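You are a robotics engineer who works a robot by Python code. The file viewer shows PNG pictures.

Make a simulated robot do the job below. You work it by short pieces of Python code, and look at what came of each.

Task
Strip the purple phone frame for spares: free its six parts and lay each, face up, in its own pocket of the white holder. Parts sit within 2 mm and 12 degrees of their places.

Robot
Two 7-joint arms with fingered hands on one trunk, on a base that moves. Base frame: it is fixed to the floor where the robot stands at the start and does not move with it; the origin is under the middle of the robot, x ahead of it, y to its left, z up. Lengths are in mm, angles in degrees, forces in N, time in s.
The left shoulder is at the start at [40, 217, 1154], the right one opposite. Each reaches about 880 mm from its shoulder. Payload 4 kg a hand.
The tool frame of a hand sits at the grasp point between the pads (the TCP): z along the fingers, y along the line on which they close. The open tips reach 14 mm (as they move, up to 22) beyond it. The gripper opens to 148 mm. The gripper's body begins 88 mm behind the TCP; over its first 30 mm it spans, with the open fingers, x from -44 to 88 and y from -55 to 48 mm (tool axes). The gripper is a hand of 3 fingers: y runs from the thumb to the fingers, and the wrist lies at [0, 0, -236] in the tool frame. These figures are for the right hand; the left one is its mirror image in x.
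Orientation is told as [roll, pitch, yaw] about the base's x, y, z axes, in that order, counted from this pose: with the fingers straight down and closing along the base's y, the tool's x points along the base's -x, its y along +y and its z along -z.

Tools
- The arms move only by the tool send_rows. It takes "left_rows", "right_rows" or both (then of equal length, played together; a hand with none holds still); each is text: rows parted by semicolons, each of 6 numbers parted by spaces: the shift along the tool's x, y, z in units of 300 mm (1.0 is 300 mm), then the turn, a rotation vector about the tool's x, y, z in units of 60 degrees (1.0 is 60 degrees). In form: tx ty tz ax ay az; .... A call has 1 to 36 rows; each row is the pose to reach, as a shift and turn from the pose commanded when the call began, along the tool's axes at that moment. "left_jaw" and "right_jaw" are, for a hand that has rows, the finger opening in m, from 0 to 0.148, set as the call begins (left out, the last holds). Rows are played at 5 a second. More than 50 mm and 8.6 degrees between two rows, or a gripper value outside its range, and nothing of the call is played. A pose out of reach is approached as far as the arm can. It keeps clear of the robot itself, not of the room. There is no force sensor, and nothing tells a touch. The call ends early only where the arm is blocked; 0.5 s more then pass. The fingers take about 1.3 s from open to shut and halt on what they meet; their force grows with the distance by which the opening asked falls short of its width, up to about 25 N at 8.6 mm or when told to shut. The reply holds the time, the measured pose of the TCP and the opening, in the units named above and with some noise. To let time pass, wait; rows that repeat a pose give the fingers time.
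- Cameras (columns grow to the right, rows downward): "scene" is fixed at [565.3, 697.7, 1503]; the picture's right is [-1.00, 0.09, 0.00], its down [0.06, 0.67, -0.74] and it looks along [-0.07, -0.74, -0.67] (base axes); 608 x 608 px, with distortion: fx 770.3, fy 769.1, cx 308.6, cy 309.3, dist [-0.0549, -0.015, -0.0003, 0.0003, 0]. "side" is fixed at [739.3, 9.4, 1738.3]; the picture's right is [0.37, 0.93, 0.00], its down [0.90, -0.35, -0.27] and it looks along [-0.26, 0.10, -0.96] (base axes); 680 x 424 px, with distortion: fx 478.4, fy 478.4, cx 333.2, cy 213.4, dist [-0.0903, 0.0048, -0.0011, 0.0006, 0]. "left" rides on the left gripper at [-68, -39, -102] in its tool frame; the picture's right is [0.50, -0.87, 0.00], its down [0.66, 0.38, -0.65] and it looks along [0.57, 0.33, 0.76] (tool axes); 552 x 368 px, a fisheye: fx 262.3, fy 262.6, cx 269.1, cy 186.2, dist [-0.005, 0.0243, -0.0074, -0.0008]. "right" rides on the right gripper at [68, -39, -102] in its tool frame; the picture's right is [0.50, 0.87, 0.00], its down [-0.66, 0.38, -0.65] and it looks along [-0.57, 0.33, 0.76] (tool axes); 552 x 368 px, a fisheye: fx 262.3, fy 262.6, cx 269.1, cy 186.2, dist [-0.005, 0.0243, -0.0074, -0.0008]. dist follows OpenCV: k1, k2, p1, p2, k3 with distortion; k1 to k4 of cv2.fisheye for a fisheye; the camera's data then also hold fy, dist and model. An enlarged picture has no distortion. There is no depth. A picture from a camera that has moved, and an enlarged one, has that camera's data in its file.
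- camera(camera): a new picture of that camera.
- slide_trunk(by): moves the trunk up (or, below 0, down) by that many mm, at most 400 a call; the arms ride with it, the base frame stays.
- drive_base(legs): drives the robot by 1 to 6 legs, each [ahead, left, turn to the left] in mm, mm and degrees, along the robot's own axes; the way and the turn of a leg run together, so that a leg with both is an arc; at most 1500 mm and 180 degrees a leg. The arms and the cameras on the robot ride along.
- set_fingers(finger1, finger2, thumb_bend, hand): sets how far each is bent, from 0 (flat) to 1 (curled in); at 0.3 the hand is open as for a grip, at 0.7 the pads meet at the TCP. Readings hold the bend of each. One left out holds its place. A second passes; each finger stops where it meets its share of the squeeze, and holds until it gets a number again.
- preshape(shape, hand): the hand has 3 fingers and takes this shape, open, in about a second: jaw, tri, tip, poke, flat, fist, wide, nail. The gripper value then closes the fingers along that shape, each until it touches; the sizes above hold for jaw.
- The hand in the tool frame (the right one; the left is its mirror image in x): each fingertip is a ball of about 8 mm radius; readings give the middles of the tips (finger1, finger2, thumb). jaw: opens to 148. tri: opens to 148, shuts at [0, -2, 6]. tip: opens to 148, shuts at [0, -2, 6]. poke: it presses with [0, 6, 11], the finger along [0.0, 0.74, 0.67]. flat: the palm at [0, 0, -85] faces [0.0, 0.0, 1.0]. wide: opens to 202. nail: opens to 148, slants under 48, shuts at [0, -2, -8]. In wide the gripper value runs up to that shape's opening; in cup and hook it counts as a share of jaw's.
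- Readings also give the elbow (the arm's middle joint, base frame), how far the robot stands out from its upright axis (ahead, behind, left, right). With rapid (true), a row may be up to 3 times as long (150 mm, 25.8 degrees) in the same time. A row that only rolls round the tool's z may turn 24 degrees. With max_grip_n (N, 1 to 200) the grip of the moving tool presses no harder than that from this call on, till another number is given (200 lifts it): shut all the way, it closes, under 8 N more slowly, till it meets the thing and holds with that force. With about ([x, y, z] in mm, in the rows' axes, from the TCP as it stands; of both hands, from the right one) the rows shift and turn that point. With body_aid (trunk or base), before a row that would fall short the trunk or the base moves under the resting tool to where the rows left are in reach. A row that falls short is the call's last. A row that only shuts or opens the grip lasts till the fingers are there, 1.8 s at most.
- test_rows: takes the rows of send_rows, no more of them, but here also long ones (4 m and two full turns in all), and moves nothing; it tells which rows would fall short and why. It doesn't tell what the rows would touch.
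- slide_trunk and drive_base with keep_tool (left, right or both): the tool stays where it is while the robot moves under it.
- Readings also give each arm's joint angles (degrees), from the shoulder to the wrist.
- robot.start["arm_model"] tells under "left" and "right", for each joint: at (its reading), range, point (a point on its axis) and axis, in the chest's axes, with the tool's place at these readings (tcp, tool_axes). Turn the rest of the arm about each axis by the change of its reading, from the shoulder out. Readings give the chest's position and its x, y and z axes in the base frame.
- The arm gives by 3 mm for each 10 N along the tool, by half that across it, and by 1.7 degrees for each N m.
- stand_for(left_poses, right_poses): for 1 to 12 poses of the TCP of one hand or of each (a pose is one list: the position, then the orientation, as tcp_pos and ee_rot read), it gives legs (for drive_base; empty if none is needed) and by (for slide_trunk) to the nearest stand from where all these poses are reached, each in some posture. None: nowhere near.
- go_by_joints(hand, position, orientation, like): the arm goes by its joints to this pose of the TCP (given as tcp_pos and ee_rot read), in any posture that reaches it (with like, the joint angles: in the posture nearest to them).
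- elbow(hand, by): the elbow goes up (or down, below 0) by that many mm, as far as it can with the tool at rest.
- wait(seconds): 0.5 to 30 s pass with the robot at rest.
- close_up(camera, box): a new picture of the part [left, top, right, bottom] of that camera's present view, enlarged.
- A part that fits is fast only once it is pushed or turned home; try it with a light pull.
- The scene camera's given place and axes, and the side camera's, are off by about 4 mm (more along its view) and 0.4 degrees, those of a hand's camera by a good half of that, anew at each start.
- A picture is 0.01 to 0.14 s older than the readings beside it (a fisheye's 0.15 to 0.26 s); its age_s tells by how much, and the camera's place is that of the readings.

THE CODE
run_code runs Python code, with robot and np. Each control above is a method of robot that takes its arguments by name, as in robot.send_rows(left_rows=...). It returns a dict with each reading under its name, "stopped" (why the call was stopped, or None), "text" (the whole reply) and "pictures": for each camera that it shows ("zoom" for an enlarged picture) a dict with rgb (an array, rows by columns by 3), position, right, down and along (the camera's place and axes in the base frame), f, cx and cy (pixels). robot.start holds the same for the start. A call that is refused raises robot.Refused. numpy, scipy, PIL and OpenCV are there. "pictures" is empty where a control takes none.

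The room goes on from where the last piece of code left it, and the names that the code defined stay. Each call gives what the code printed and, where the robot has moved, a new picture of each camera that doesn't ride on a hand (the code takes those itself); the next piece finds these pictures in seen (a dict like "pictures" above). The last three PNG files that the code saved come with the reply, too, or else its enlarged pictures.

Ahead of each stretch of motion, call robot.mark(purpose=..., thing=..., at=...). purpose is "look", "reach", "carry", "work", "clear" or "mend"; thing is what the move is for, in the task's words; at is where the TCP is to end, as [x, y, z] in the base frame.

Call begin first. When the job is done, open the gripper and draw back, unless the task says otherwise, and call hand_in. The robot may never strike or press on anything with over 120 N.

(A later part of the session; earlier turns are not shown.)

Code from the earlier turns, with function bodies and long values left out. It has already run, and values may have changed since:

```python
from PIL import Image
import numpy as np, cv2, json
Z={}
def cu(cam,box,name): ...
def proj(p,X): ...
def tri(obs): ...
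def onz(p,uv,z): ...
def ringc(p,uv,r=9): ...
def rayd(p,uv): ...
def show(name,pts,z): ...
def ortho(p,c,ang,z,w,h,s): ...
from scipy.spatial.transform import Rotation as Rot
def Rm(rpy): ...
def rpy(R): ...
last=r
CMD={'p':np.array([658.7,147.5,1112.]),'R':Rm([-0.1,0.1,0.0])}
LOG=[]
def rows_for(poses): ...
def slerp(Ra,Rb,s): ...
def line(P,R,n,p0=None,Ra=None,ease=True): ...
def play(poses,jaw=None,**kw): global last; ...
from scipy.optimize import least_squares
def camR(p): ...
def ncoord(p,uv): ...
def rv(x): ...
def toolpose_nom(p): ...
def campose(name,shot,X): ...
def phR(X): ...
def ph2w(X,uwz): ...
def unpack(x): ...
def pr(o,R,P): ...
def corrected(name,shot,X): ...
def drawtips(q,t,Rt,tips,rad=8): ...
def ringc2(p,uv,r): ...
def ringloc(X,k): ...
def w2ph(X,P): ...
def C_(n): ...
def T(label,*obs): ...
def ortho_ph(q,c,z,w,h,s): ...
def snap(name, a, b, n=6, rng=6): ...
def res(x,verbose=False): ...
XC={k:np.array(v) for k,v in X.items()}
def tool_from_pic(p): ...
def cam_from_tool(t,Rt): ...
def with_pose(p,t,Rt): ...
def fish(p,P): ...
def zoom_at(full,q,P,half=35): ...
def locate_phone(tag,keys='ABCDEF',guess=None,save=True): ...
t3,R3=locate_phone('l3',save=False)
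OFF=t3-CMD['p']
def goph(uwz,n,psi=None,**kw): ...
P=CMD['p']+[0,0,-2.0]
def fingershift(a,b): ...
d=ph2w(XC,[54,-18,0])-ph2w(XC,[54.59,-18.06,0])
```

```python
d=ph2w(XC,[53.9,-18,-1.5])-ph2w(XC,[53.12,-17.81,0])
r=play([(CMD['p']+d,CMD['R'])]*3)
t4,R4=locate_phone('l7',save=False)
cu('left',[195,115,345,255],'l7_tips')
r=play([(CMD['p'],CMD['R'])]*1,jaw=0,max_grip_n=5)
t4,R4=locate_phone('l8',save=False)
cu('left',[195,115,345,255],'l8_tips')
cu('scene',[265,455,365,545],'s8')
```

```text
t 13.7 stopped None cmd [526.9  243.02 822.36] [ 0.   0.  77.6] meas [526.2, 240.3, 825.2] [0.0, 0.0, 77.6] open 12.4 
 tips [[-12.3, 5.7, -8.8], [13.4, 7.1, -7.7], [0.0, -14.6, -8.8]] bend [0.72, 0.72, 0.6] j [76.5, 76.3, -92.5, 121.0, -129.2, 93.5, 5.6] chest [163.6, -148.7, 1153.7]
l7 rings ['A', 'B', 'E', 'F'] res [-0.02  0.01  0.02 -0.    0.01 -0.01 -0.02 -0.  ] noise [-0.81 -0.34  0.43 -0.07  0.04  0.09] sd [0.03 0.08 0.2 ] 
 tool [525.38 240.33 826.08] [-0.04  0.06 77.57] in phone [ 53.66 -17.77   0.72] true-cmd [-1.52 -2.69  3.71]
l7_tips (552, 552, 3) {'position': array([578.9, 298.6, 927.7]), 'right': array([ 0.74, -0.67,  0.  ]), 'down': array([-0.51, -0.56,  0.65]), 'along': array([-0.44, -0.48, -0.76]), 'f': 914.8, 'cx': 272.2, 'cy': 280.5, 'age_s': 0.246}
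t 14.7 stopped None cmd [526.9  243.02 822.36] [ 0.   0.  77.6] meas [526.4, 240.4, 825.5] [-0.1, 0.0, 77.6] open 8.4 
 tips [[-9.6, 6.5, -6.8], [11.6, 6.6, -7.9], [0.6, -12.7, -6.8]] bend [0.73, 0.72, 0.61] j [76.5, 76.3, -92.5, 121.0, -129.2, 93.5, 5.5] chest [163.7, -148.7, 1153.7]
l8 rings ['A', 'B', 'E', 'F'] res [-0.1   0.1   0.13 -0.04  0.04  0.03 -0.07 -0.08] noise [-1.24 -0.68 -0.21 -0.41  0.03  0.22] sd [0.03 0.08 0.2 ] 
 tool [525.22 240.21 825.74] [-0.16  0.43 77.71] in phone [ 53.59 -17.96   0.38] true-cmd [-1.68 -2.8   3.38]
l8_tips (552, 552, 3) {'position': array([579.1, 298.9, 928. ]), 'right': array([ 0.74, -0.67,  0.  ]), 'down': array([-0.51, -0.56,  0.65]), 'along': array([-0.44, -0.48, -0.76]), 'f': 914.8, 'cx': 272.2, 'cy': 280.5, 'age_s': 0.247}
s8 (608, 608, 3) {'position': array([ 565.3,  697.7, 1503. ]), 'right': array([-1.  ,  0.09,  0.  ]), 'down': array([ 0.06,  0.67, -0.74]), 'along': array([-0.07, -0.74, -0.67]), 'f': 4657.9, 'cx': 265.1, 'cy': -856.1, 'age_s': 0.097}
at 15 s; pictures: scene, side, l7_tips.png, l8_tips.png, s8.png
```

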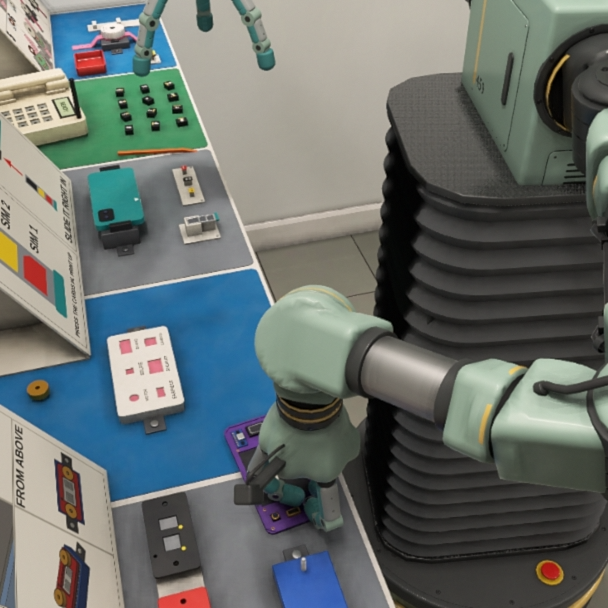

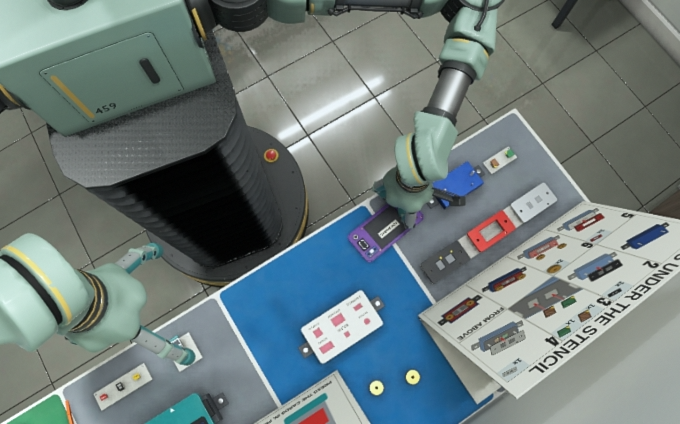

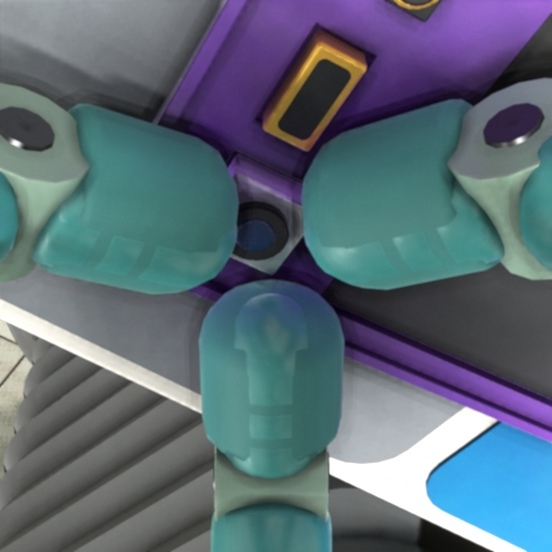

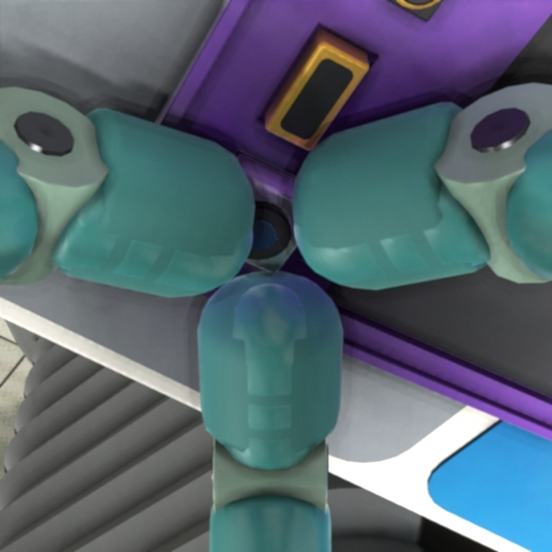

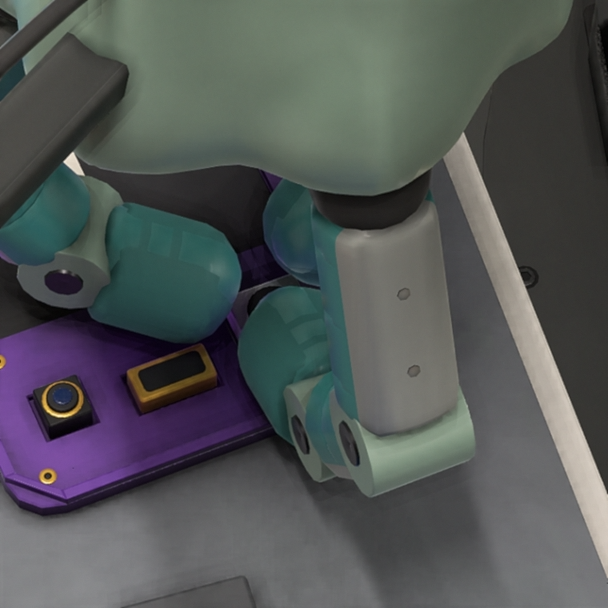

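```python
robot.mark(purpose='carry',thing='camera module',at=[float(x) for x in CMD['p']+[0,0,14]])
P=CMD['p'].copy()
r=play([(P+[0,0,dz],CMD['R']) for dz in (3,8,14,14)])
t4,R4=locate_phone('l9',save=False)
cu('left',[195,115,345,255],'l9_tips')
cu('scene',[265,455,365,545],'s9')
```

```text
t 15.7 stopped None cmd [526.9  243.02 836.36] [ 0.   0.  77.6] meas [525.3, 241.7, 837.2] [0.0, 0.0, 77.6] open 7.5 
 tips [[-9.6, 6.5, -6.8], [12.6, 7.2, -6.4], [0.6, -12.7, -6.8]] bend [0.73, 0.72, 0.61] j [77.8, 76.7, -91.8, 121.6, -128.8, 95.6, 4.7] chest [163.7, -148.4, 1153.7]
l9 rings ['A', 'B', 'E', 'F'] res [-0.1   0.23  0.19 -0.06 -0.23 -0.16  0.14 -0.02] noise [-0.42  0.65 -8.26 -2.17 -0.34 -0.4 ] sd [0.03 0.08 0.2 ] 
 tool [525.68 241.68 829.46] [-0.72  2.1  77.15] in phone [ 54.85 -17.08   4.11] true-cmd [-1.22 -1.34 -6.9 ]
l9_tips (552, 552, 3) {'position': array([579. , 299.1, 939.6]), 'right': array([ 0.74, -0.67, -0.  ]), 'down': array([-0.51, -0.56,  0.65]), 'along': array([-0.44, -0.48, -0.76]), 'f': 914.8, 'cx': 272.2, 'cy': 280.5, 'age_s': 0.216}
s9 (608, 608, 3) {'position': array([ 565.3,  697.7, 1503. ]), 'right': array([-1.  ,  0.09,  0.  ]), 'down': array([ 0.06,  0.67, -0.74]), 'along': array([-0.07, -0.74, -0.67]), 'f': 4657.9, 'cx': 265.1, 'cy': -856.1, 'age_s': 0.099}
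at 16 s; pictures: scene, side, l9_tips.png, s9.png
```

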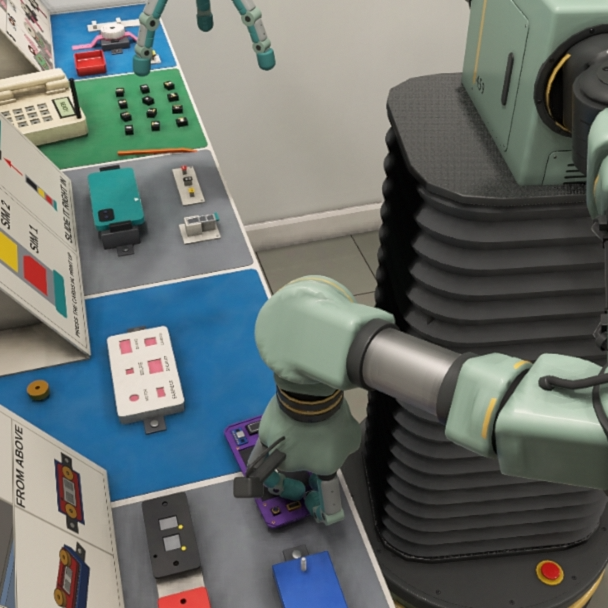

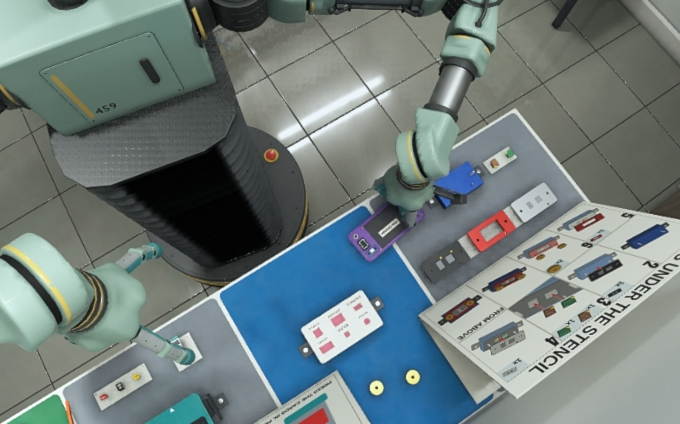

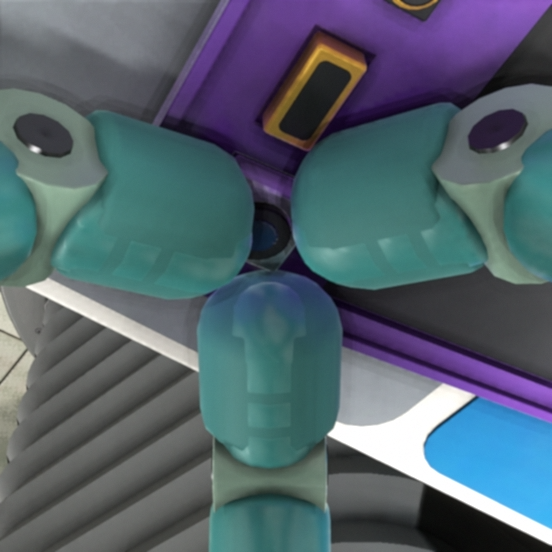

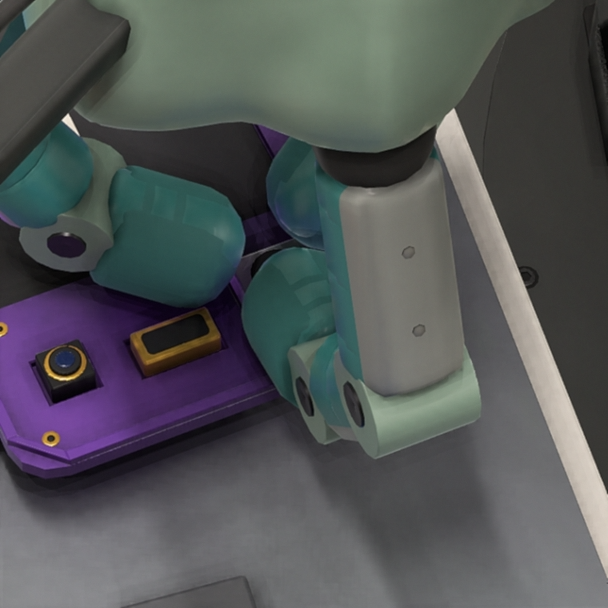

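```python
AM=robot.start['arm_model']
def chestT(r):
    return np.array(r['chest position'],float),np.array(r['chest axes'],float).T
def fk(hand,q,ch=None):
    m=AM[hand];c,Rc=chestT(last) if ch is None else ch
    R=np.eye(3);t=np.zeros(3);pts=[]
    for i in range(7):
        p=np.array(m['point'][i]);a=np.array(m['axis'][i]);a=a/np.linalg.norm(a)
        pts.append(R@p+t)
        Ri=Rot.from_rotvec(a*np.radians(q[i]-m['at'][i])).as_matrix()
        t=R@(p-Ri@p)+t;R=R@Ri
    T=R@np.array(m['tcp'])+t;Ra=R@np.array(m['tool_axes']).T
    return c+Rc@T,Rc@Ra,np.array([c+Rc@p for p in pts])
for h in ['left','right']:
    T_,R_,pts=fk(h,last[h+'_joint angles']);print(h,T_,rpy(R_),last[h+'_tcp_pos'],last[h+'_ee_rot'],pts[3],last[h+'_elbow'])
def ik(hand,P,R,q0,w=0.02,ch=None):
    rg=np.array(AM[hand]['range'])
    def f(q):
        T,Ra,_=fk(hand,q,ch);return np.r_[T-P,Rot.from_matrix(Ra@R.T).as_rotvec(degrees=True)*4,w*(q-q0)]
    s=least_squares(f,np.clip(q0,rg[:,0]+1,rg[:,1]-1),bounds=(rg[:,0],rg[:,1]));return s.x,np.linalg.norm(s.fun[:6])
def hand_caps(hand,P,R,shape,r=20.3):
    sx=-1 if hand=='left' else 1;C=[]
    for a in np.radians([150,30,270]):
        e=np.array([np.cos(a),np.sin(a),0]);z=np.array([0,0,1.])
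        if shape=='nail': J=[(40,-97),(58.7-(20.3-r)*0.55,-46),(r+20,-15.7),(r,-7.9)]
        elif shape=='shut': J=[(40,-97),(35,-43),(20,-12),(8.1,6)]
        else: J=[(40,-97),(62,-47),(76,-15),(82,6)]
        J=[e*j[0]+z*j[1] for j in J]
        C+=[(J[0],J[1],13),(J[1],J[2],12),(J[2],J[3],10)]
    C+=[(np.array([0,0,-125.]),np.array([0,0,-130.]),48),(np.array([0,0,-140.]),np.array([0,0,-236.]),42)]
    c=np.array([68*sx,-39,-102.]);al=np.array([-0.567*sx,0.3255,0.757])
    C+=[(c-al*12,c-al*28,22),(c-al*28,np.array([30*sx,-17,-150.]),14)]
    return [(P+R@a,P+R@b,rr) for a,b,rr in C]
def segd(p1,q1,p2,q2):
    s=np.linspace(0,1,9)[:,None];A=p1+(q1-p1)*s;d=q2-p2
    tt=np.clip((A-p2)@d/(d@d+1e-9),0,1);return np.min(np.linalg.norm(A-(p2+tt[:,None]*d),axis=1))
def capd(A,B):
    best=(1e9,)
    for i,(a,b,r) in enumerate(A):
        for j,(c,d,s) in enumerate(B):
            x=segd(a,b,c,d)-r-s
            if x<best[0]: best=(round(float(x),1),i,j)
    return best
def arm_caps(hand,q):
    T,R,p=fk(hand,q);return [(p[1],p[3],55),(p[3],p[5],48)]
def draw_caps(p,caps,col=(255,255,0),im=None):
    im=p['rgb'].copy() if im is None else im
    K=np.array([[p['f'],0,p['cx']],[0,p.get('fy',p['f']),p['cy']],[0,0,1]]);Rc=camR(p)
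    for a,b,r in caps:
        for s in np.linspace(0,1,max(2,int(np.linalg.norm(b-a)/r)+1)):
            c=(a+(b-a)*s-p['position'])@Rc
            uv=cv2.projectPoints(c[None],np.zeros(3),np.zeros(3),K,np.array(p.get('dist',np.zeros(5))))[0][0,0]
            cv2.circle(im,(int(uv[0]),int(uv[1])),int(p['f']*r/c[2]),col,1,cv2.LINE_AA)
    return im
Lc=hand_caps('left',np.array(last['left_tcp_pos']),Rm(last['left_ee_rot']),'nail',13)+arm_caps('left',last['left_joint angles'])
Rc_=hand_caps('right',np.array(last['right_tcp_pos']),Rm(last['right_ee_rot']),'open')+arm_caps('right',last['right_joint angles'])
Image.fromarray(draw_caps(seen['scene'],Lc+Rc_)).resize((912,912)).save('a.png')
Image.fromarray(draw_caps(seen['side'],Lc+Rc_)).resize((1360,848)).save('b.png')
for a,b in [((390,88),(50,140)),((435,168),(240,108)),((398,125),(85,187))]:
    print(tri([(seen['scene'],a),(seen['side'],b)]))
```

```text
left [521.58 241.04 840.23] [-0.24 -0.15 77.72] [525.3, 241.7, 837.2] [0.0, 0.0, 77.6] [ 309.17  415.45 1129.54] [309.6, 416.3, 1131.8]
right [ 603.93 -205.55 1128.96] [ 0.03 -0.1  -0.17] [609.1, -204.4, 1126.0] [0.1, 0.2, -0.2] [ 520.73 -464.28 1298.47] [521.6, -463.0, 1300.4]
(array([ 327.45, -284.35, 1049.71]), array([45.51, 45.51]))
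(array([ 360.75,    6.56, 1073.6 ]), array([8.08, 8.08]))
(array([ 336.42, -298.22,  958.51]), array([8.41, 8.41]))
at 16 s; pictures: a.png, b.png
```

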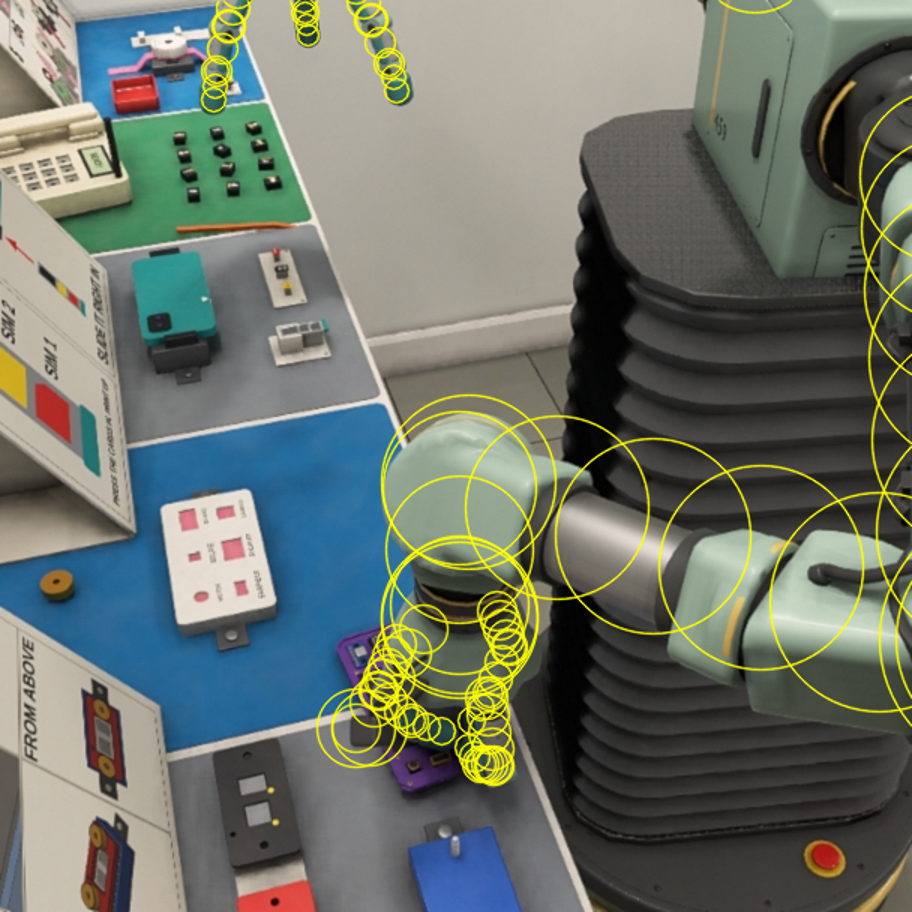

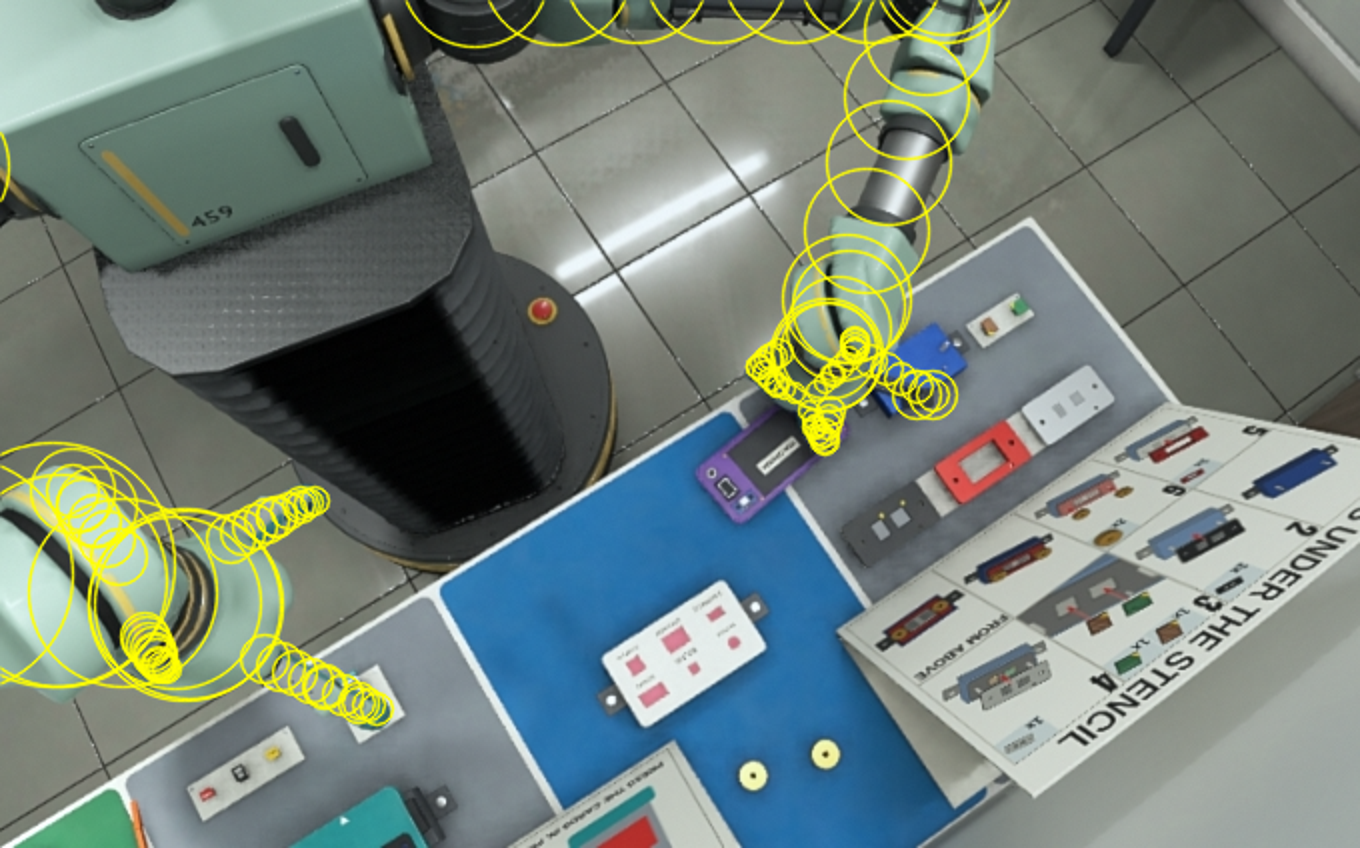

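```python
def Rtilt(az,tilt,psi):
    a=np.radians(az);return rv(np.array([np.sin(a),-np.cos(a),0])*tilt)@Rm([0,0,psi])
print(Rtilt(70,45,-20)[:,2])
Lposes=[(ph2w(XC,[54,-18,0]),77.6),(ph2w(XC,[56.5,20,0]),107.6),(ph2w(XC,[56,2,0]),77.6),([705,-5,838],70.5),([727,44,838],100.5),([688,82,838],160.5)]
LC=[];q=np.array(last['left_joint angles'])
for P,psi in Lposes:
    q,e=ik('left',np.array(P,float),Rm([0,0,psi]),q);print(np.round(q),round(e,2),fk('left',q)[2][3])
    LC.append(hand_caps('left',np.array(P,float),Rm([0,0,psi]),'nail',18)+arm_caps('left',q))
def press_pose(uw,az,tilt,psi,z=-1.0,hand='right',phX=None):
    R=Rtilt(az,tilt,psi);tips=np.array([[8.1*np.cos(a),8.1*np.sin(a),6] for a in np.radians([150,30,270])])@R.T
    lo=tips[:,2].min();c=tips[tips[:,2]<lo+1].mean(0)
    return ph2w(XC if phX is None else phX,[uw[0],uw[1],z])+[0,0,8]-c,R
qr0=np.array(last['right_joint angles'])
for az in (60,70,80,90):
  for tilt in (40,50):
    for roll in (0,):
      for u in (-12,-22):
        P,R=press_pose((u,0),az,tilt,az-90+roll)
        q=qr0.copy();P0=np.array(last['right_tcp_pos']);Ra=Rm(last['right_ee_rot'])
        for s in np.linspace(0.2,1,5): q,e=ik('right',P0+(P-P0)*s,slerp(Ra,R,s),q)
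        H=hand_caps('right',P,R,'shut');A=arm_caps('right',q)
        low=min(min(a[2],b[2])-r for a,b,r in H[9:])
        print(az,tilt,roll,u,'ik',round(e,1),np.round(q),'elb',fk('right',q)[2][3].round(),'clr',[capd(H+A,L)[0] for L in LC],'low',round(low))
```

```text
[ 0.24  0.66 -0.71]
[  76.   76.  -92.  120. -129.   93.    5.] 0.0 [ 314.62  413.25 1124.29]
[  75.   72.  -89.  111. -128.   95.   29.] 0.0 [ 332.77  406.   1117.93]
[  77.   74.  -92.  116. -128.   93.    2.] 0.0 [ 323.99  409.88 1123.24]
[  82.   28.  -92.   85. -128.  101.    7.] 0.01 [ 531.85  211.76 1107.38]
[  80.   31.  -88.   80. -130.  103.   27.] 0.0 [ 521.39  231.43 1099.69]
[  72.   39.  -76.   91. -141.  113.   83.] 0.01 [ 487.11  276.06 1069.04]
60 40 0 -12 ik 36.9 [  54.  -20.  -70.   75. -164.   84.  172.] elb [ 473. -215.  964.] clr [14.1, -15.1, 4.8, 22.3, 43.3, 32.5] low 878
60 40 0 -22 ik 36.3 [  53.  -18.  -70.   77. -164.   84.  172.] elb [ 476. -225.  961.] clr [22.4, -8.1, 14.0, 25.8, 48.6, 32.4] low 878
60 50 0 -12 ik 46.1 [  46.  -15.  -68.   82. -164.   71.  172.] elb [ 457. -247.  924.] clr [15.7, -10.0, 8.0, 60.9, 84.3, 44.6] low 859
60 50 0 -22 ik 45.0 [  46.  -13.  -68.   84. -164.   72.  172.] elb [ 459. -257.  921.] clr [23.8, -3.1, 17.7, 64.4, 89.5, 44.8] low 859
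70 40 0 -12 ik 5.6 [  53.  -18.  -73.   80. -164.   81.  172.] elb [ 476. -226.  960.] clr [16.3, -12.2, 8.8, 38.9, 59.6, 23.9] low 878
70 40 0 -22 ik 4.9 [  53.  -16.  -73.   82. -164.   82.  172.] elb [ 478. -235.  958.] clr [25.5, -4.8, 18.3, 42.1, 64.5, 24.5] low 878
70 50 0 -12 ik 12.9 [  47.  -13.  -71.   85. -164.   70.  172.] elb [ 461. -254.  925.] clr [17.7, -7.5, 14.0, 70.3, 93.3, 36.4] low 859
70 50 0 -22 ik 12.0 [  47.  -12.  -71.   86. -164.   71.  172.] elb [ 463. -263.  923.] clr [26.8, -0.1, 23.7, 73.5, 89.3, 37.6] low 859
80 40 0 -12 ik 0.0 [  60.  -16.  -79.   78. -148.   72.  168.] elb [ 498. -238.  987.] clr [17.3, -9.2, 13.7, 29.6, 52.5, 14.7] low 878
80 40 0 -22 ik 0.0 [  60.  -14.  -79.   79. -148.   72.  168.] elb [ 501. -248.  985.] clr [26.4, -1.7, 23.3, 32.1, 56.7, 15.8] low 878
80 50 0 -12 ik 0.0 [  52.  -12.  -76.   83. -152.   63.  168.] elb [ 482. -265.  946.] clr [18.8, -4.9, 19.0, 63.4, 87.7, 27.2] low 859
80 50 0 -22 ik 0.0 [  52.  -10.  -75.   85. -152.   64.  168.] elb [ 484. -274.  944.] clr [27.8, 2.5, 28.0, 65.7, 82.1, 29.4] low 859
90 40 0 -12 ik 0.0 [  61.  -16.  -77.   72. -137.   70.  152.] elb [ 501. -237.  993.] clr [17.9, -6.5, 18.5, 12.9, 37.5, 6.2] low 878
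90 40 0 -22 ik 0.0 [  61.  -15.  -77.   74. -137.   71.  152.] elb [ 504. -247.  992.] clr [27.5, 1.3, 27.2, 15.1, 41.6, 6.9] low 878
90 50 0 -12 ik 0.0 [  54.  -12.  -74.   77. -137.   62.  150.] elb [ 488. -264.  955.] clr [19.1, -2.7, 22.5, 43.9, 70.5, 17.0] low 859
90 50 0 -22 ik 0.0 [  54.  -10.  -73.   79. -137.   62.  150.] elb [ 490. -273.  954.] clr [28.7, 5.2, 31.4, 46.0, 69.1, 14.5] low 859
at 16 s; pictures: none, as the robot has not moved
```

```python
CM={'left':CMD,'right':{'p':np.array([609.3,-204.3,1126.0]),'R':Rm([0.1,0.2,-0.2])}}
def rows_h(h,poses):
    c=CM[h];out=[]
    for P,R in poses:
        t=c['R'].T@(np.asarray(P,float)-c['p'])/300
        a=Rot.from_matrix(c['R'].T@R).as_rotvec(degrees=True)/60
        out.append(' '.join('%.6f'%x for x in list(t)+list(a)))
    return '; '.join(out)
def lineh(h,P,R,n,**k): return line(P,R,n,p0=CM[h]['p'],Ra=CM[h]['R'],**k)
def cur(h): return (CM[h]['p'].copy(),CM[h]['R'].copy())
def play2(left=None,right=None,ljaw=None,rjaw=None,test=False,**kw):
    global last
    n=max(len(left or []),len(right or []));a=dict(kw);P={}
    for h,ps,j in (('left',left,ljaw),('right',right,rjaw)):
        if ps:
            ps=list(ps)+[ps[-1]]*(n-len(ps));P[h]=ps;a[h+'_rows']=rows_h(h,ps)
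            if j is not None and not test: a[h+'_jaw']=j/1000
    if test:
        print(robot.test_rows(**a)['text']);return
    r=robot.send_rows(**a);last=r
    for h,ps in P.items(): CM[h]['p']=np.array(ps[-1][0],float);CM[h]['R']=ps[-1][1].copy()
    LOG.append(({h:cur(h) for h in CM},{k:v for k,v in r.items() if k!='pictures'}))
    print('t',r['time_s'],'stopped',r['stopped'],'chest',r['chest position'])
    if r['stopped'] or 'short' in r['text']: print(r['text'])
    for h in CM:
        print(' ',h,'cmd',CM[h]['p'],'meas-cmd',np.array(r[h+'_tcp_pos'])-CM[h]['p'],'rot err',Rot.from_matrix(Rm(r[h+'_ee_rot'])@CM[h]['R'].T).as_rotvec(degrees=True),'open',r[h+'_opening'])
        if h in P: print('     tips',r[h+'_fingertips'],'j',r[h+'_joint angles'],'elb',r[h+'_elbow'])
    return r
PP,PR=press_pose((-15,0),80,50,0)
print(PP,rpy(PR))
hov=PP+np.array([-3,-17,25])
rp=lineh('right',hov,PR,14)
LCn=hand_caps('left',ph2w(XC,[54,-18,0]),CMD['R'],'nail',13)+arm_caps('left',last['left_joint angles'])
q=qr0.copy()
for i,(P,R) in enumerate(rp+[(PP,PR)]):
    q,e=ik('right',P,R,q);H=hand_caps('right',P,R,'open' if i<8 else 'shut')
    print(i,P,round(e,1),np.round(q),capd(H+arm_caps('right',q),LCn),'low',round(min(min(a[2],b[2])-r for a,b,r in H)), 'cam',H[11][0].round())
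lp=[(CMD['p']+[0,0,-dz],CMD['R']) for dz in (4,9,12,13)]
play2(lp,rp,test=True)
play2(lp,rp+[(PP,PR)],test=True)
```

```text
[561.74 181.   842.32] [49.57 -7.64 -3.53]
0 [ 607.18 -188.84 1115.14] 0.0 [ 111.   19.  -83.   95. -112.  124.  126.] (323.1, 13, 13) low 1096 cam [ 532. -236. 1224.]
1 [ 604.44 -168.87 1101.12] 0.0 [ 107.   18.  -80.   97. -113.  121.  131.] (310.7, 5, 14) low 1078 cam [ 528. -221. 1207.]
2 [ 601.13 -144.75 1084.18] 0.0 [ 104.   17.  -78.   99. -114.  117.  136.] (285.8, 5, 14) low 1057 cam [ 524. -202. 1187.]
3 [ 597.32 -117.02 1064.7 ] 0.0 [  99.   15.  -76.  101. -116.  113.  141.] (258.1, 5, 14) low 1032 cam [ 519. -181. 1162.]
4 [ 593.12  -86.41 1043.2 ] 0.0 [  95.   13.  -74.  102. -119.  108.  146.] (228.9, 5, 14) low 1005 cam [ 513. -157. 1135.]
5 [ 588.64  -53.79 1020.29] 0.0 [  90.   10.  -74.  104. -123.  104.  151.] (200.1, 5, 14) low 976 cam [ 508. -131. 1105.]
6 [584.02 -20.15 996.66] 0.0 [  85.    8.  -74.  104. -128.   99.  155.] (167.2, 5, 9) low 947 cam [ 502. -104. 1074.]
7 [579.4   13.49 973.03] 0.0 [  80.    5.  -74.  104. -132.   94.  158.] (131.3, 5, 9) low 918 cam [ 496.  -76. 1042.]
8 [574.92  46.11 950.13] 0.0 [  75.    2.  -75.  103. -137.   89.  161.] (134.6, 5, 9) low 931 cam [ 491.  -49. 1011.]
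9 [570.72  76.72 928.63] 0.0 [  71.   -0.  -75.  101. -142.   84.  162.] (105.0, 4, 9) low 909 cam [486. -22. 982.]
10 [566.91 104.45 909.15] 0.0 [  66.   -3.  -76.   98. -145.   78.  163.] (80.4, 4, 9) low 889 cam [482.   2. 955.]
11 [563.6  128.57 892.2 ] 0.0 [  62.   -5.  -77.   96. -148.   74.  163.] (62.5, 4, 9) low 872 cam [478.  24. 931.]
12 [560.86 148.54 878.18] 0.0 [  59.   -7.  -77.   93. -150.   69.  163.] (50.4, 4, 3) low 858 cam [475.  42. 912.]
13 [558.74 164.   867.32] 0.0 [  56.   -8.  -77.   90. -151.   66.  163.] (36.5, 2, 6) low 847 cam [473.  57. 896.]
14 [561.74 181.   842.32] 0.0 [  54.  -11.  -78.   84. -151.   62.  161.] (22.8, 5, 7) low 822 cam [476.  74. 871.]
every row is in reach
left fingertips at the last pose, as now bent (base frame): [[522.0, 253.0, 833.0], [517.0, 231.0, 832.0], [538.0, 239.0, 832.0]]
right fingertips at the last pose, as now bent (base frame): [[486.0, 198.0, 886.0], [627.0, 189.0, 905.0], [564.0, 113.0, 803.0]]
every row is in reach
left fingertips at the last pose, as now bent (base frame): [[522.0, 253.0, 833.0], [517.0, 231.0, 832.0], [538.0, 239.0, 832.0]]
right fingertips at the last pose, as now bent (base frame): [[489.0, 215.0, 861.0], [630.0, 206.0, 880.0], [567.0, 130.0, 778.0]]
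at 16 s; pictures: scene, side
```

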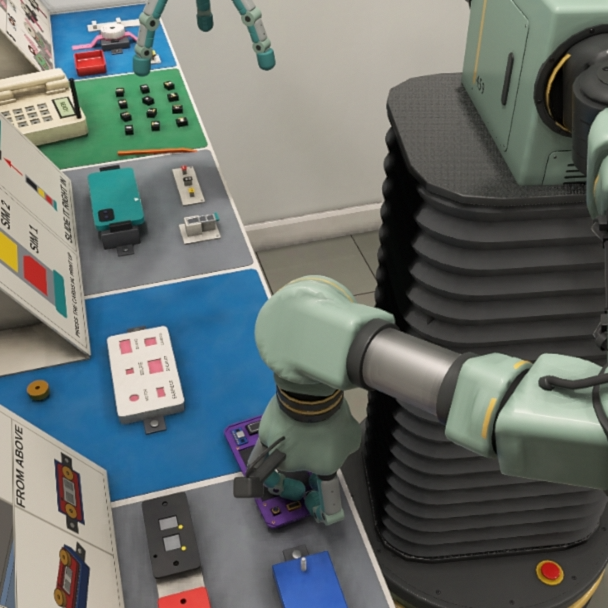

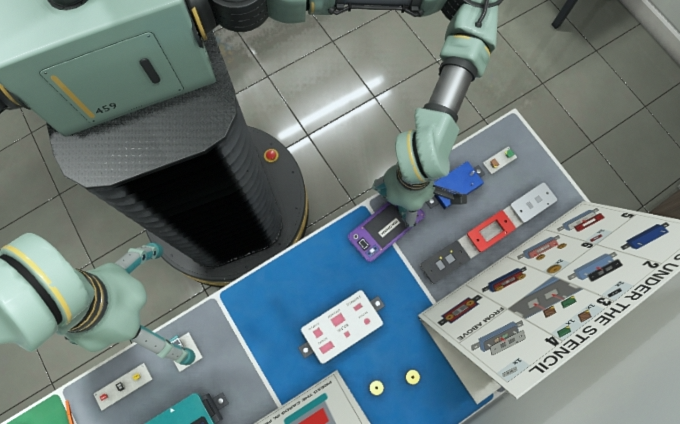

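```python
robot.mark(purpose='mend',thing='purple phone frame',at=[float(x) for x in lp[-1][0]])
r=play2(left=lp)
robot.mark(purpose='reach',thing='purple phone frame',at=[float(x) for x in PP])
r=play2(right=rp,rjaw=0,max_grip_n=200)
t4,R4=locate_phone('l10',save=False)
cu('scene',[215,375,365,545],'s10')
p=robot.camera(camera='right')['pictures']['right']; Z['r10']=p
Image.fromarray(p['rgb']).resize((1104,736),Image.LANCZOS).save('r10.png')
Image.fromarray(Z['l10']['rgb']).resize((1104,736),Image.LANCZOS).save('l10.png')
```

```text
t 16.7 stopped None chest [164.0, -148.6, 1153.8]
  left cmd [526.9  243.02 823.36] meas-cmd [-1.8  -1.22  3.44] rot err [0.02 0.1  0.1 ] open 7.2
     tips [[-9.6, 6.5, -6.8], [12.6, 7.2, -6.4], [0.6, -12.7, -6.8]] j [78.9, 76.3, -95.4, 121.0, -128.5, 92.6, 6.1] elb [311.3, 413.6, 1131.7]
  right cmd [ 609.3 -204.3 1126. ] meas-cmd [-0.1 -0.1 -0.1] rot err [0. 0. 0.] open 148.2
t 20.3 stopped None chest [161.7, -149.3, 1154.4]
  left cmd [526.9  243.02 823.36] meas-cmd [-2.1  -0.92  3.34] rot err [0.12 0.08 0.1 ] open 7.0
  right cmd [558.74 164.   867.32] meas-cmd [ 2.46 -5.3   4.98] rot err [-1.29 -0.48 -0.24] open 73.5
     tips [[35.6, 21.0, 5.5], [-35.0, 20.6, 5.9], [1.2, -48.8, 5.1]] j [57.3, -7.8, -77.1, 91.8, -152.7, 68.4, 163.6] elb [505.1, -289.2, 967.0]
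l10 rings ['A', 'E', 'F'] res [-0.05  0.05  0.07 -0.   -0.02 -0.05] noise [ 1.87 -1.72  0.21 -0.14 -0.04 -1.84] sd [0.03 0.1  0.25] 
 tool [526.83 239.45 826.29] [-0.04  0.08 75.85] in phone [ 52.37 -16.66   0.93] true-cmd [-0.08 -3.57  2.92]
s10 (608, 608, 3) {'position': array([ 565.3,  697.7, 1503. ]), 'right': array([-1.  ,  0.09,  0.  ]), 'down': array([ 0.06,  0.67, -0.74]), 'along': array([-0.07, -0.74, -0.67]), 'f': 2727.0, 'cx': 370.3, 'cy': -233.3, 'age_s': 0.094}
at 21 s; pictures: scene, side, s10.png, r10.png, l10.png
```

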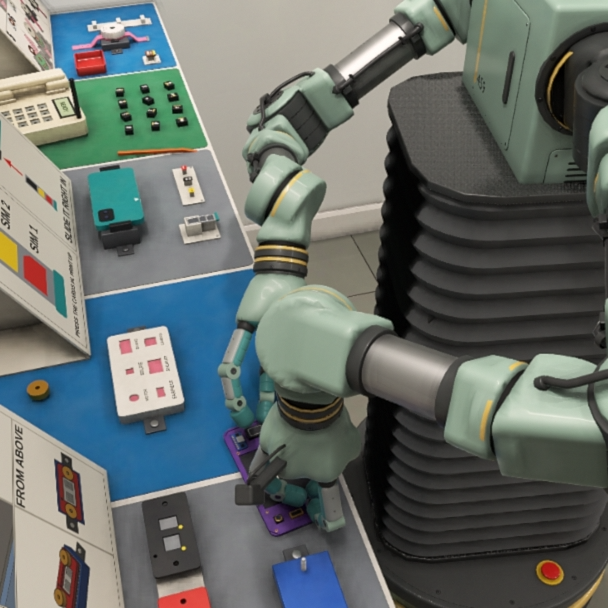

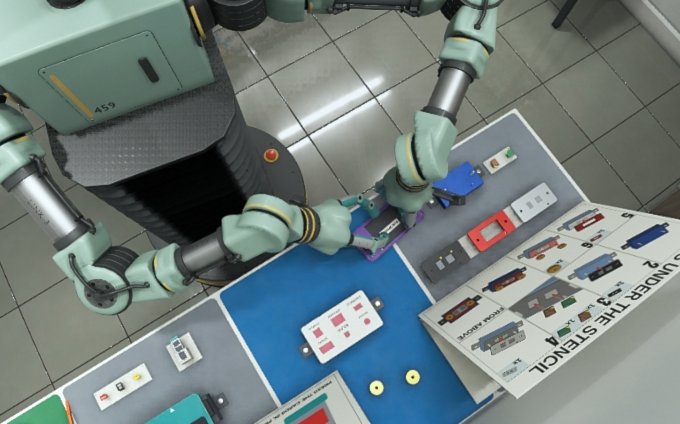

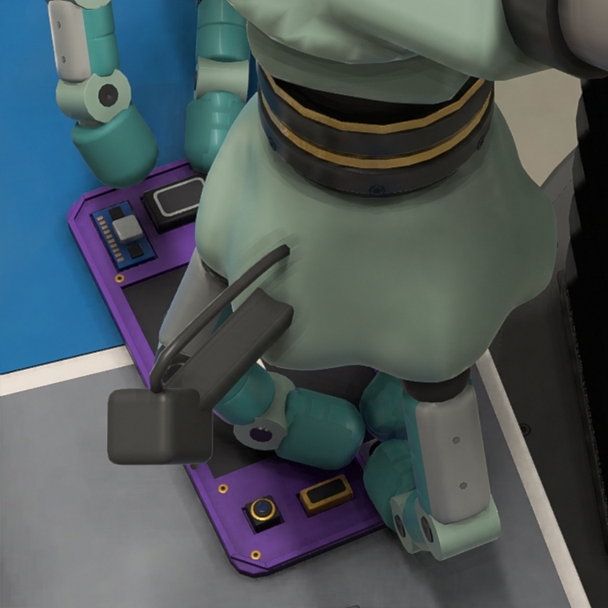

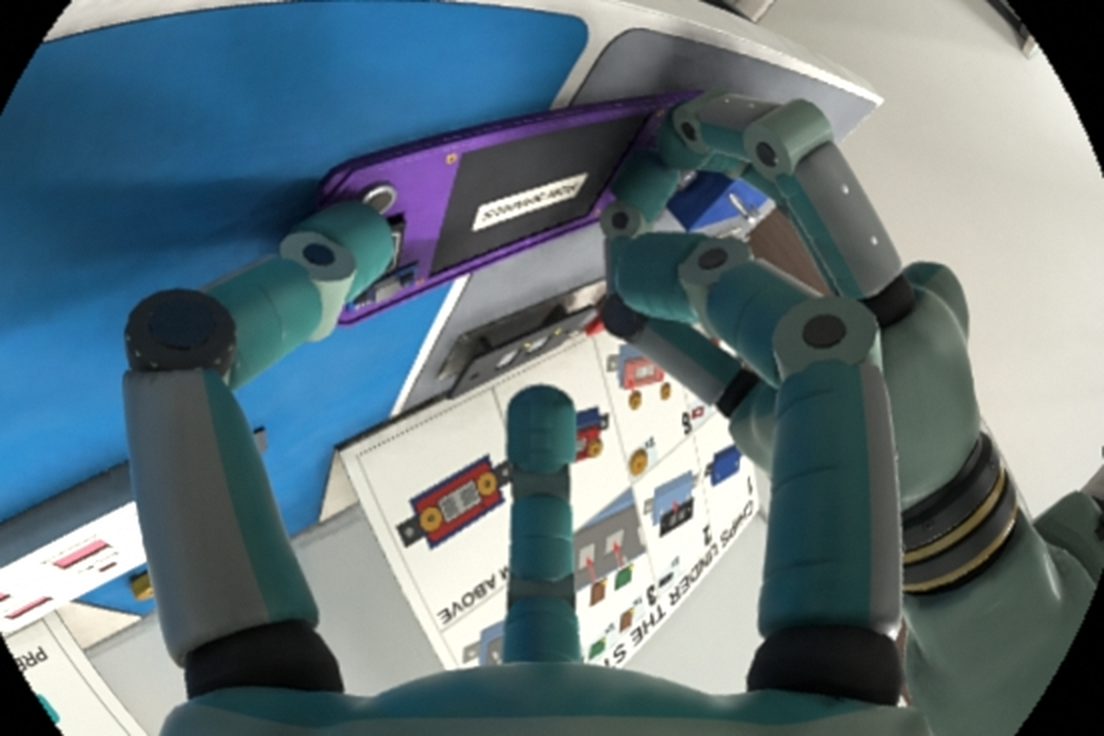

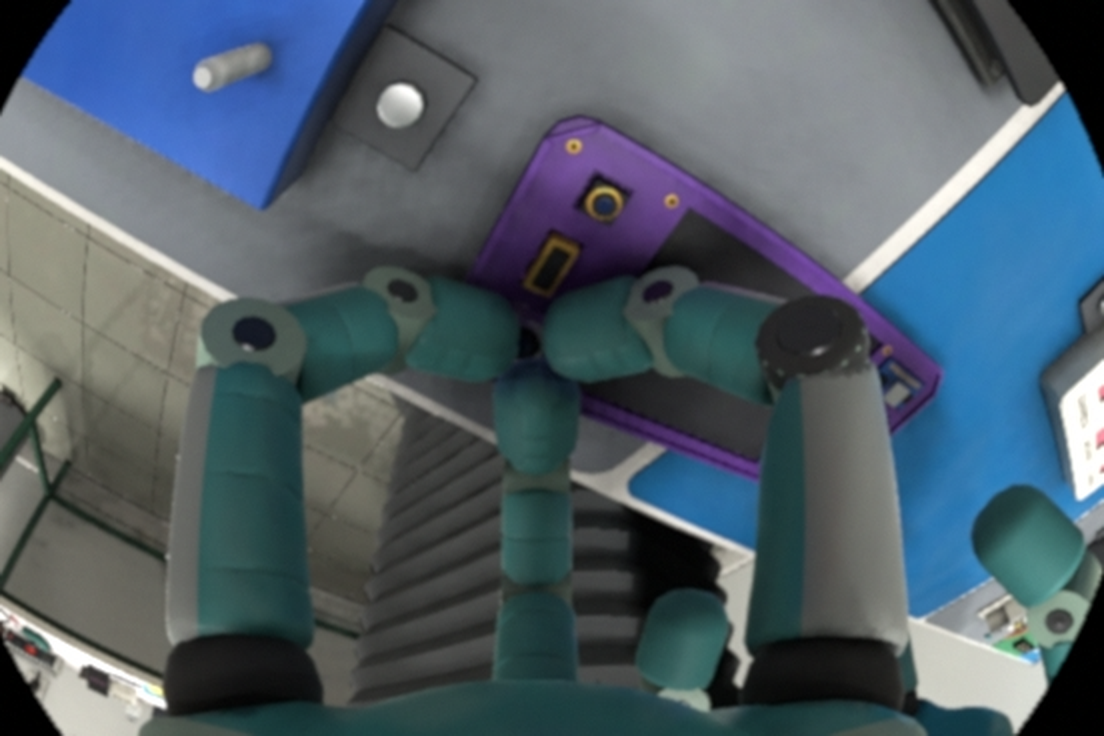

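```python
print(last['text'])
cu('right',[140,70,240,170],'r10_z')
cu('scene',[220,400,290,470],'s10_z')
cu('side',[330,180,430,270],'d10_z')
```

```text
time_s: 20.3
left_tcp_pos: [524.8, 242.1, 826.7]
left_ee_rot: [0.1, -0.1, 77.7]
left_opening: 7.0
left_shape: nail
left_bend: [0.72, 0.76, 0.62]
left_fingertips: [[-10.6, 6.9, -7.5], [5.6, 2.5, -11.5], [0.2, -10.5, -8.1]]
left_joint angles: [78.8, 76.2, -95.5, 120.6, -128.6, 92.5, 5.9]
left_elbow: [310.3, 413.3, 1129.3]
right_tcp_pos: [561.2, 158.7, 872.3]
right_ee_rot: [48.3, -8.2, -3.6]
right_opening: 73.5
right_shape: jaw
right_bend: [0.52, 0.52, 0.47]
right_fingertips: [[35.6, 21.0, 5.5], [-35.0, 20.6, 5.9], [1.2, -48.8, 5.1]]
right_joint angles: [57.3, -7.8, -77.1, 91.8, -152.7, 68.4, 163.6]
right_elbow: [505.1, -289.2, 967.0]
right joints allow a turn about the tool's z of: [30.0, -360.0]
trunk travel left (down, up): [-325.0, 181.0]
robot x, y, heading: [159.3, -148.5, 0.0]
stands out: [462.0, 276.0, 634.0, 278.0]
chest position: [161.7, -149.3, 1154.4]
chest axes: [[1.0, -0.0008, -0.0024], [0.0008, 1.0, -0.0003], [0.0024, 0.0003, 1.0]]
r10_z (552, 552, 3) {'position': array([483.1,  61.1, 896.8]), 'right': array([-0.55,  0.61,  0.57]), 'down': array([ 0.53, -0.27,  0.81]), 'along': array([ 0.65,  0.74, -0.17]), 'f': 1183.5, 'cx': 683.9, 'cy': 619.9, 'age_s': 0.196}
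s10_z (608, 608, 3) {'position': array([ 565.3,  697.7, 1503. ]), 'right': array([-1.  ,  0.09,  0.  ]), 'down': array([ 0.06,  0.67, -0.74]), 'along': array([-0.07, -0.74, -0.67]), 'f': 6640.1, 'cx': 767.1, 'cy': -784.2, 'age_s': 0.088}
d10_z (423, 680, 3) {'position': array([ 739.3,    9.4, 1738.3]), 'right': array([0.37, 0.93, 0.  ]), 'down': array([ 0.9 , -0.35, -0.27]), 'along': array([-0.26,  0.1 , -0.96]), 'f': 2238.4, 'cx': 119.7, 'cy': 156.8, 'age_s': 0.121}
at 24 s; pictures: r10_z.png, s10_z.png, d10_z.png
```

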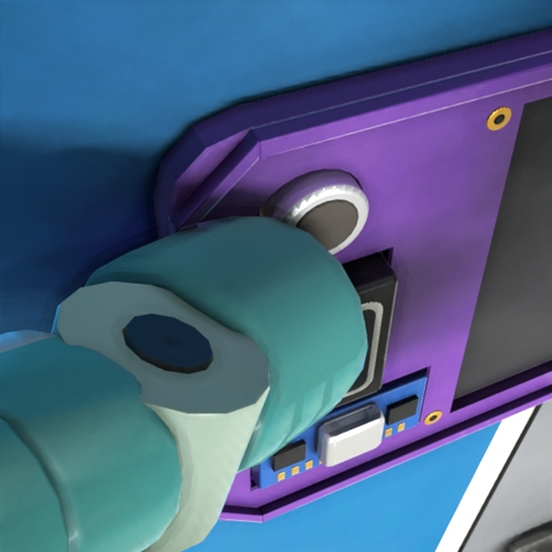

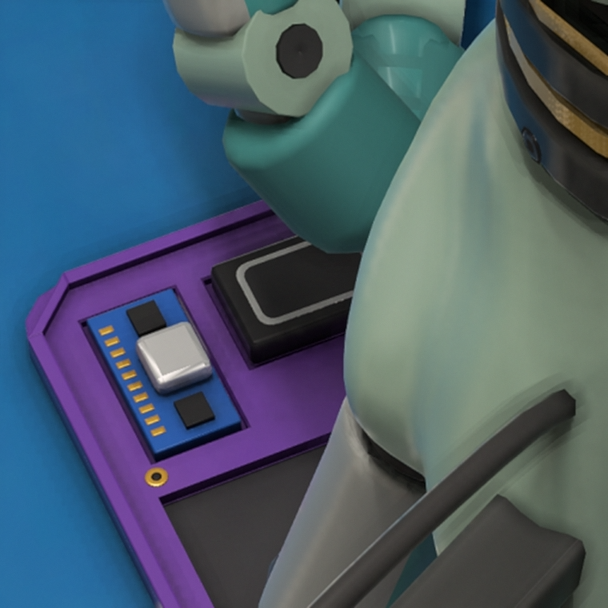

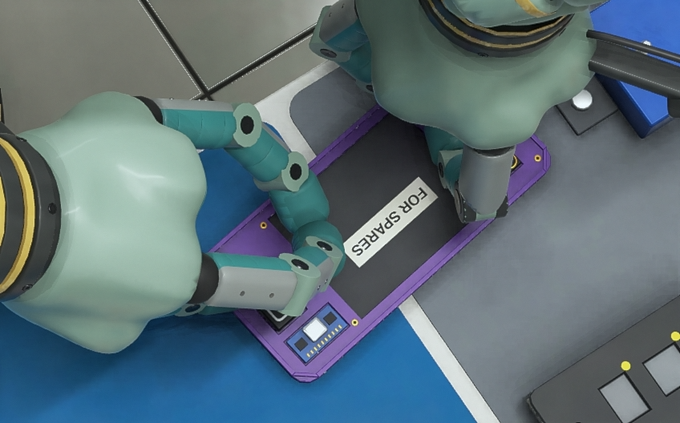

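```python
r=robot.wait(seconds=0.5);last=r;print(r['text'])
t4,R4=locate_phone('l11',save=False)
cu('left',[195,115,345,255],'l11_tips')
cu('scene',[215,375,365,545],'s11')
p=robot.camera(camera='right')['pictures']['right']; Z['r11']=p
Image.fromarray(p['rgb']).resize((1104,736),Image.LANCZOS).save('r11.png')
```

```text
time_s: 26.4
left_tcp_pos: [525.4, 243.7, 825.9]
left_ee_rot: [0.2, -0.2, 77.8]
left_opening: 6.3
left_shape: nail
left_bend: [0.72, 0.75, 0.62]
left_fingertips: [[-9.5, 8.4, -8.1], [7.4, 3.7, -11.2], [0.2, -10.5, -8.1]]
left_joint angles: [78.9, 76.4, -95.5, 120.7, -128.6, 92.6, 5.9]
left_elbow: [313.5, 416.0, 1130.1]
right_tcp_pos: [562.6, 157.4, 868.7]
right_ee_rot: [48.3, -8.3, -3.7]
right_opening: 39.7
right_shape: jaw
right_bend: [0.71, 0.71, 0.48]
right_fingertips: [[6.0, 1.2, 3.7], [-5.5, 0.5, 4.1], [0.6, -46.0, 4.9]]
right_joint angles: [57.0, -7.7, -77.1, 91.8, -152.9, 68.1, 163.6]
right_elbow: [503.5, -286.1, 965.1]
trunk travel left (down, up): [-325.0, 181.0]
robot x, y, heading: [159.3, -148.3, 0.0]
stands out: [445.0, 276.0, 635.0, 277.0]
chest position: [163.0, -148.7, 1154.8]
chest axes: [[1.0, -0.0004, -0.0028], [0.0004, 1.0, -0.001], [0.0028, 0.001, 1.0]]
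l11 rings ['A'] res [-0. -0.] noise [-0.44  0.24 -0.41  0.01  0.01 -0.  ] sd [0.28 1.2  0.92] 
 tool [524.58 243.51 826.12] [ 0.12 -0.13 77.65] in phone [ 56.93 -17.58   0.77] true-cmd [-2.33  0.49  2.76]
l11_tips (552, 552, 3) {'position': array([577.8, 301.1, 928.6]), 'right': array([ 0.74, -0.67, -0.  ]), 'down': array([-0.51, -0.56,  0.65]), 'along': array([-0.44, -0.48, -0.76]), 'f': 914.8, 'cx': 272.2, 'cy': 280.5, 'age_s': 0.23}
s11 (608, 608, 3) {'position': array([ 565.3,  697.7, 1503. ]), 'right': array([-1.  ,  0.09,  0.  ]), 'down': array([ 0.06,  0.67, -0.74]), 'along': array([-0.07, -0.74, -0.67]), 'f': 2727.0, 'cx': 370.3, 'cy': -233.3, 'age_s': 0.097}
at 27 s; pictures: scene, side, l11_tips.png, s11.png, r11.png
```

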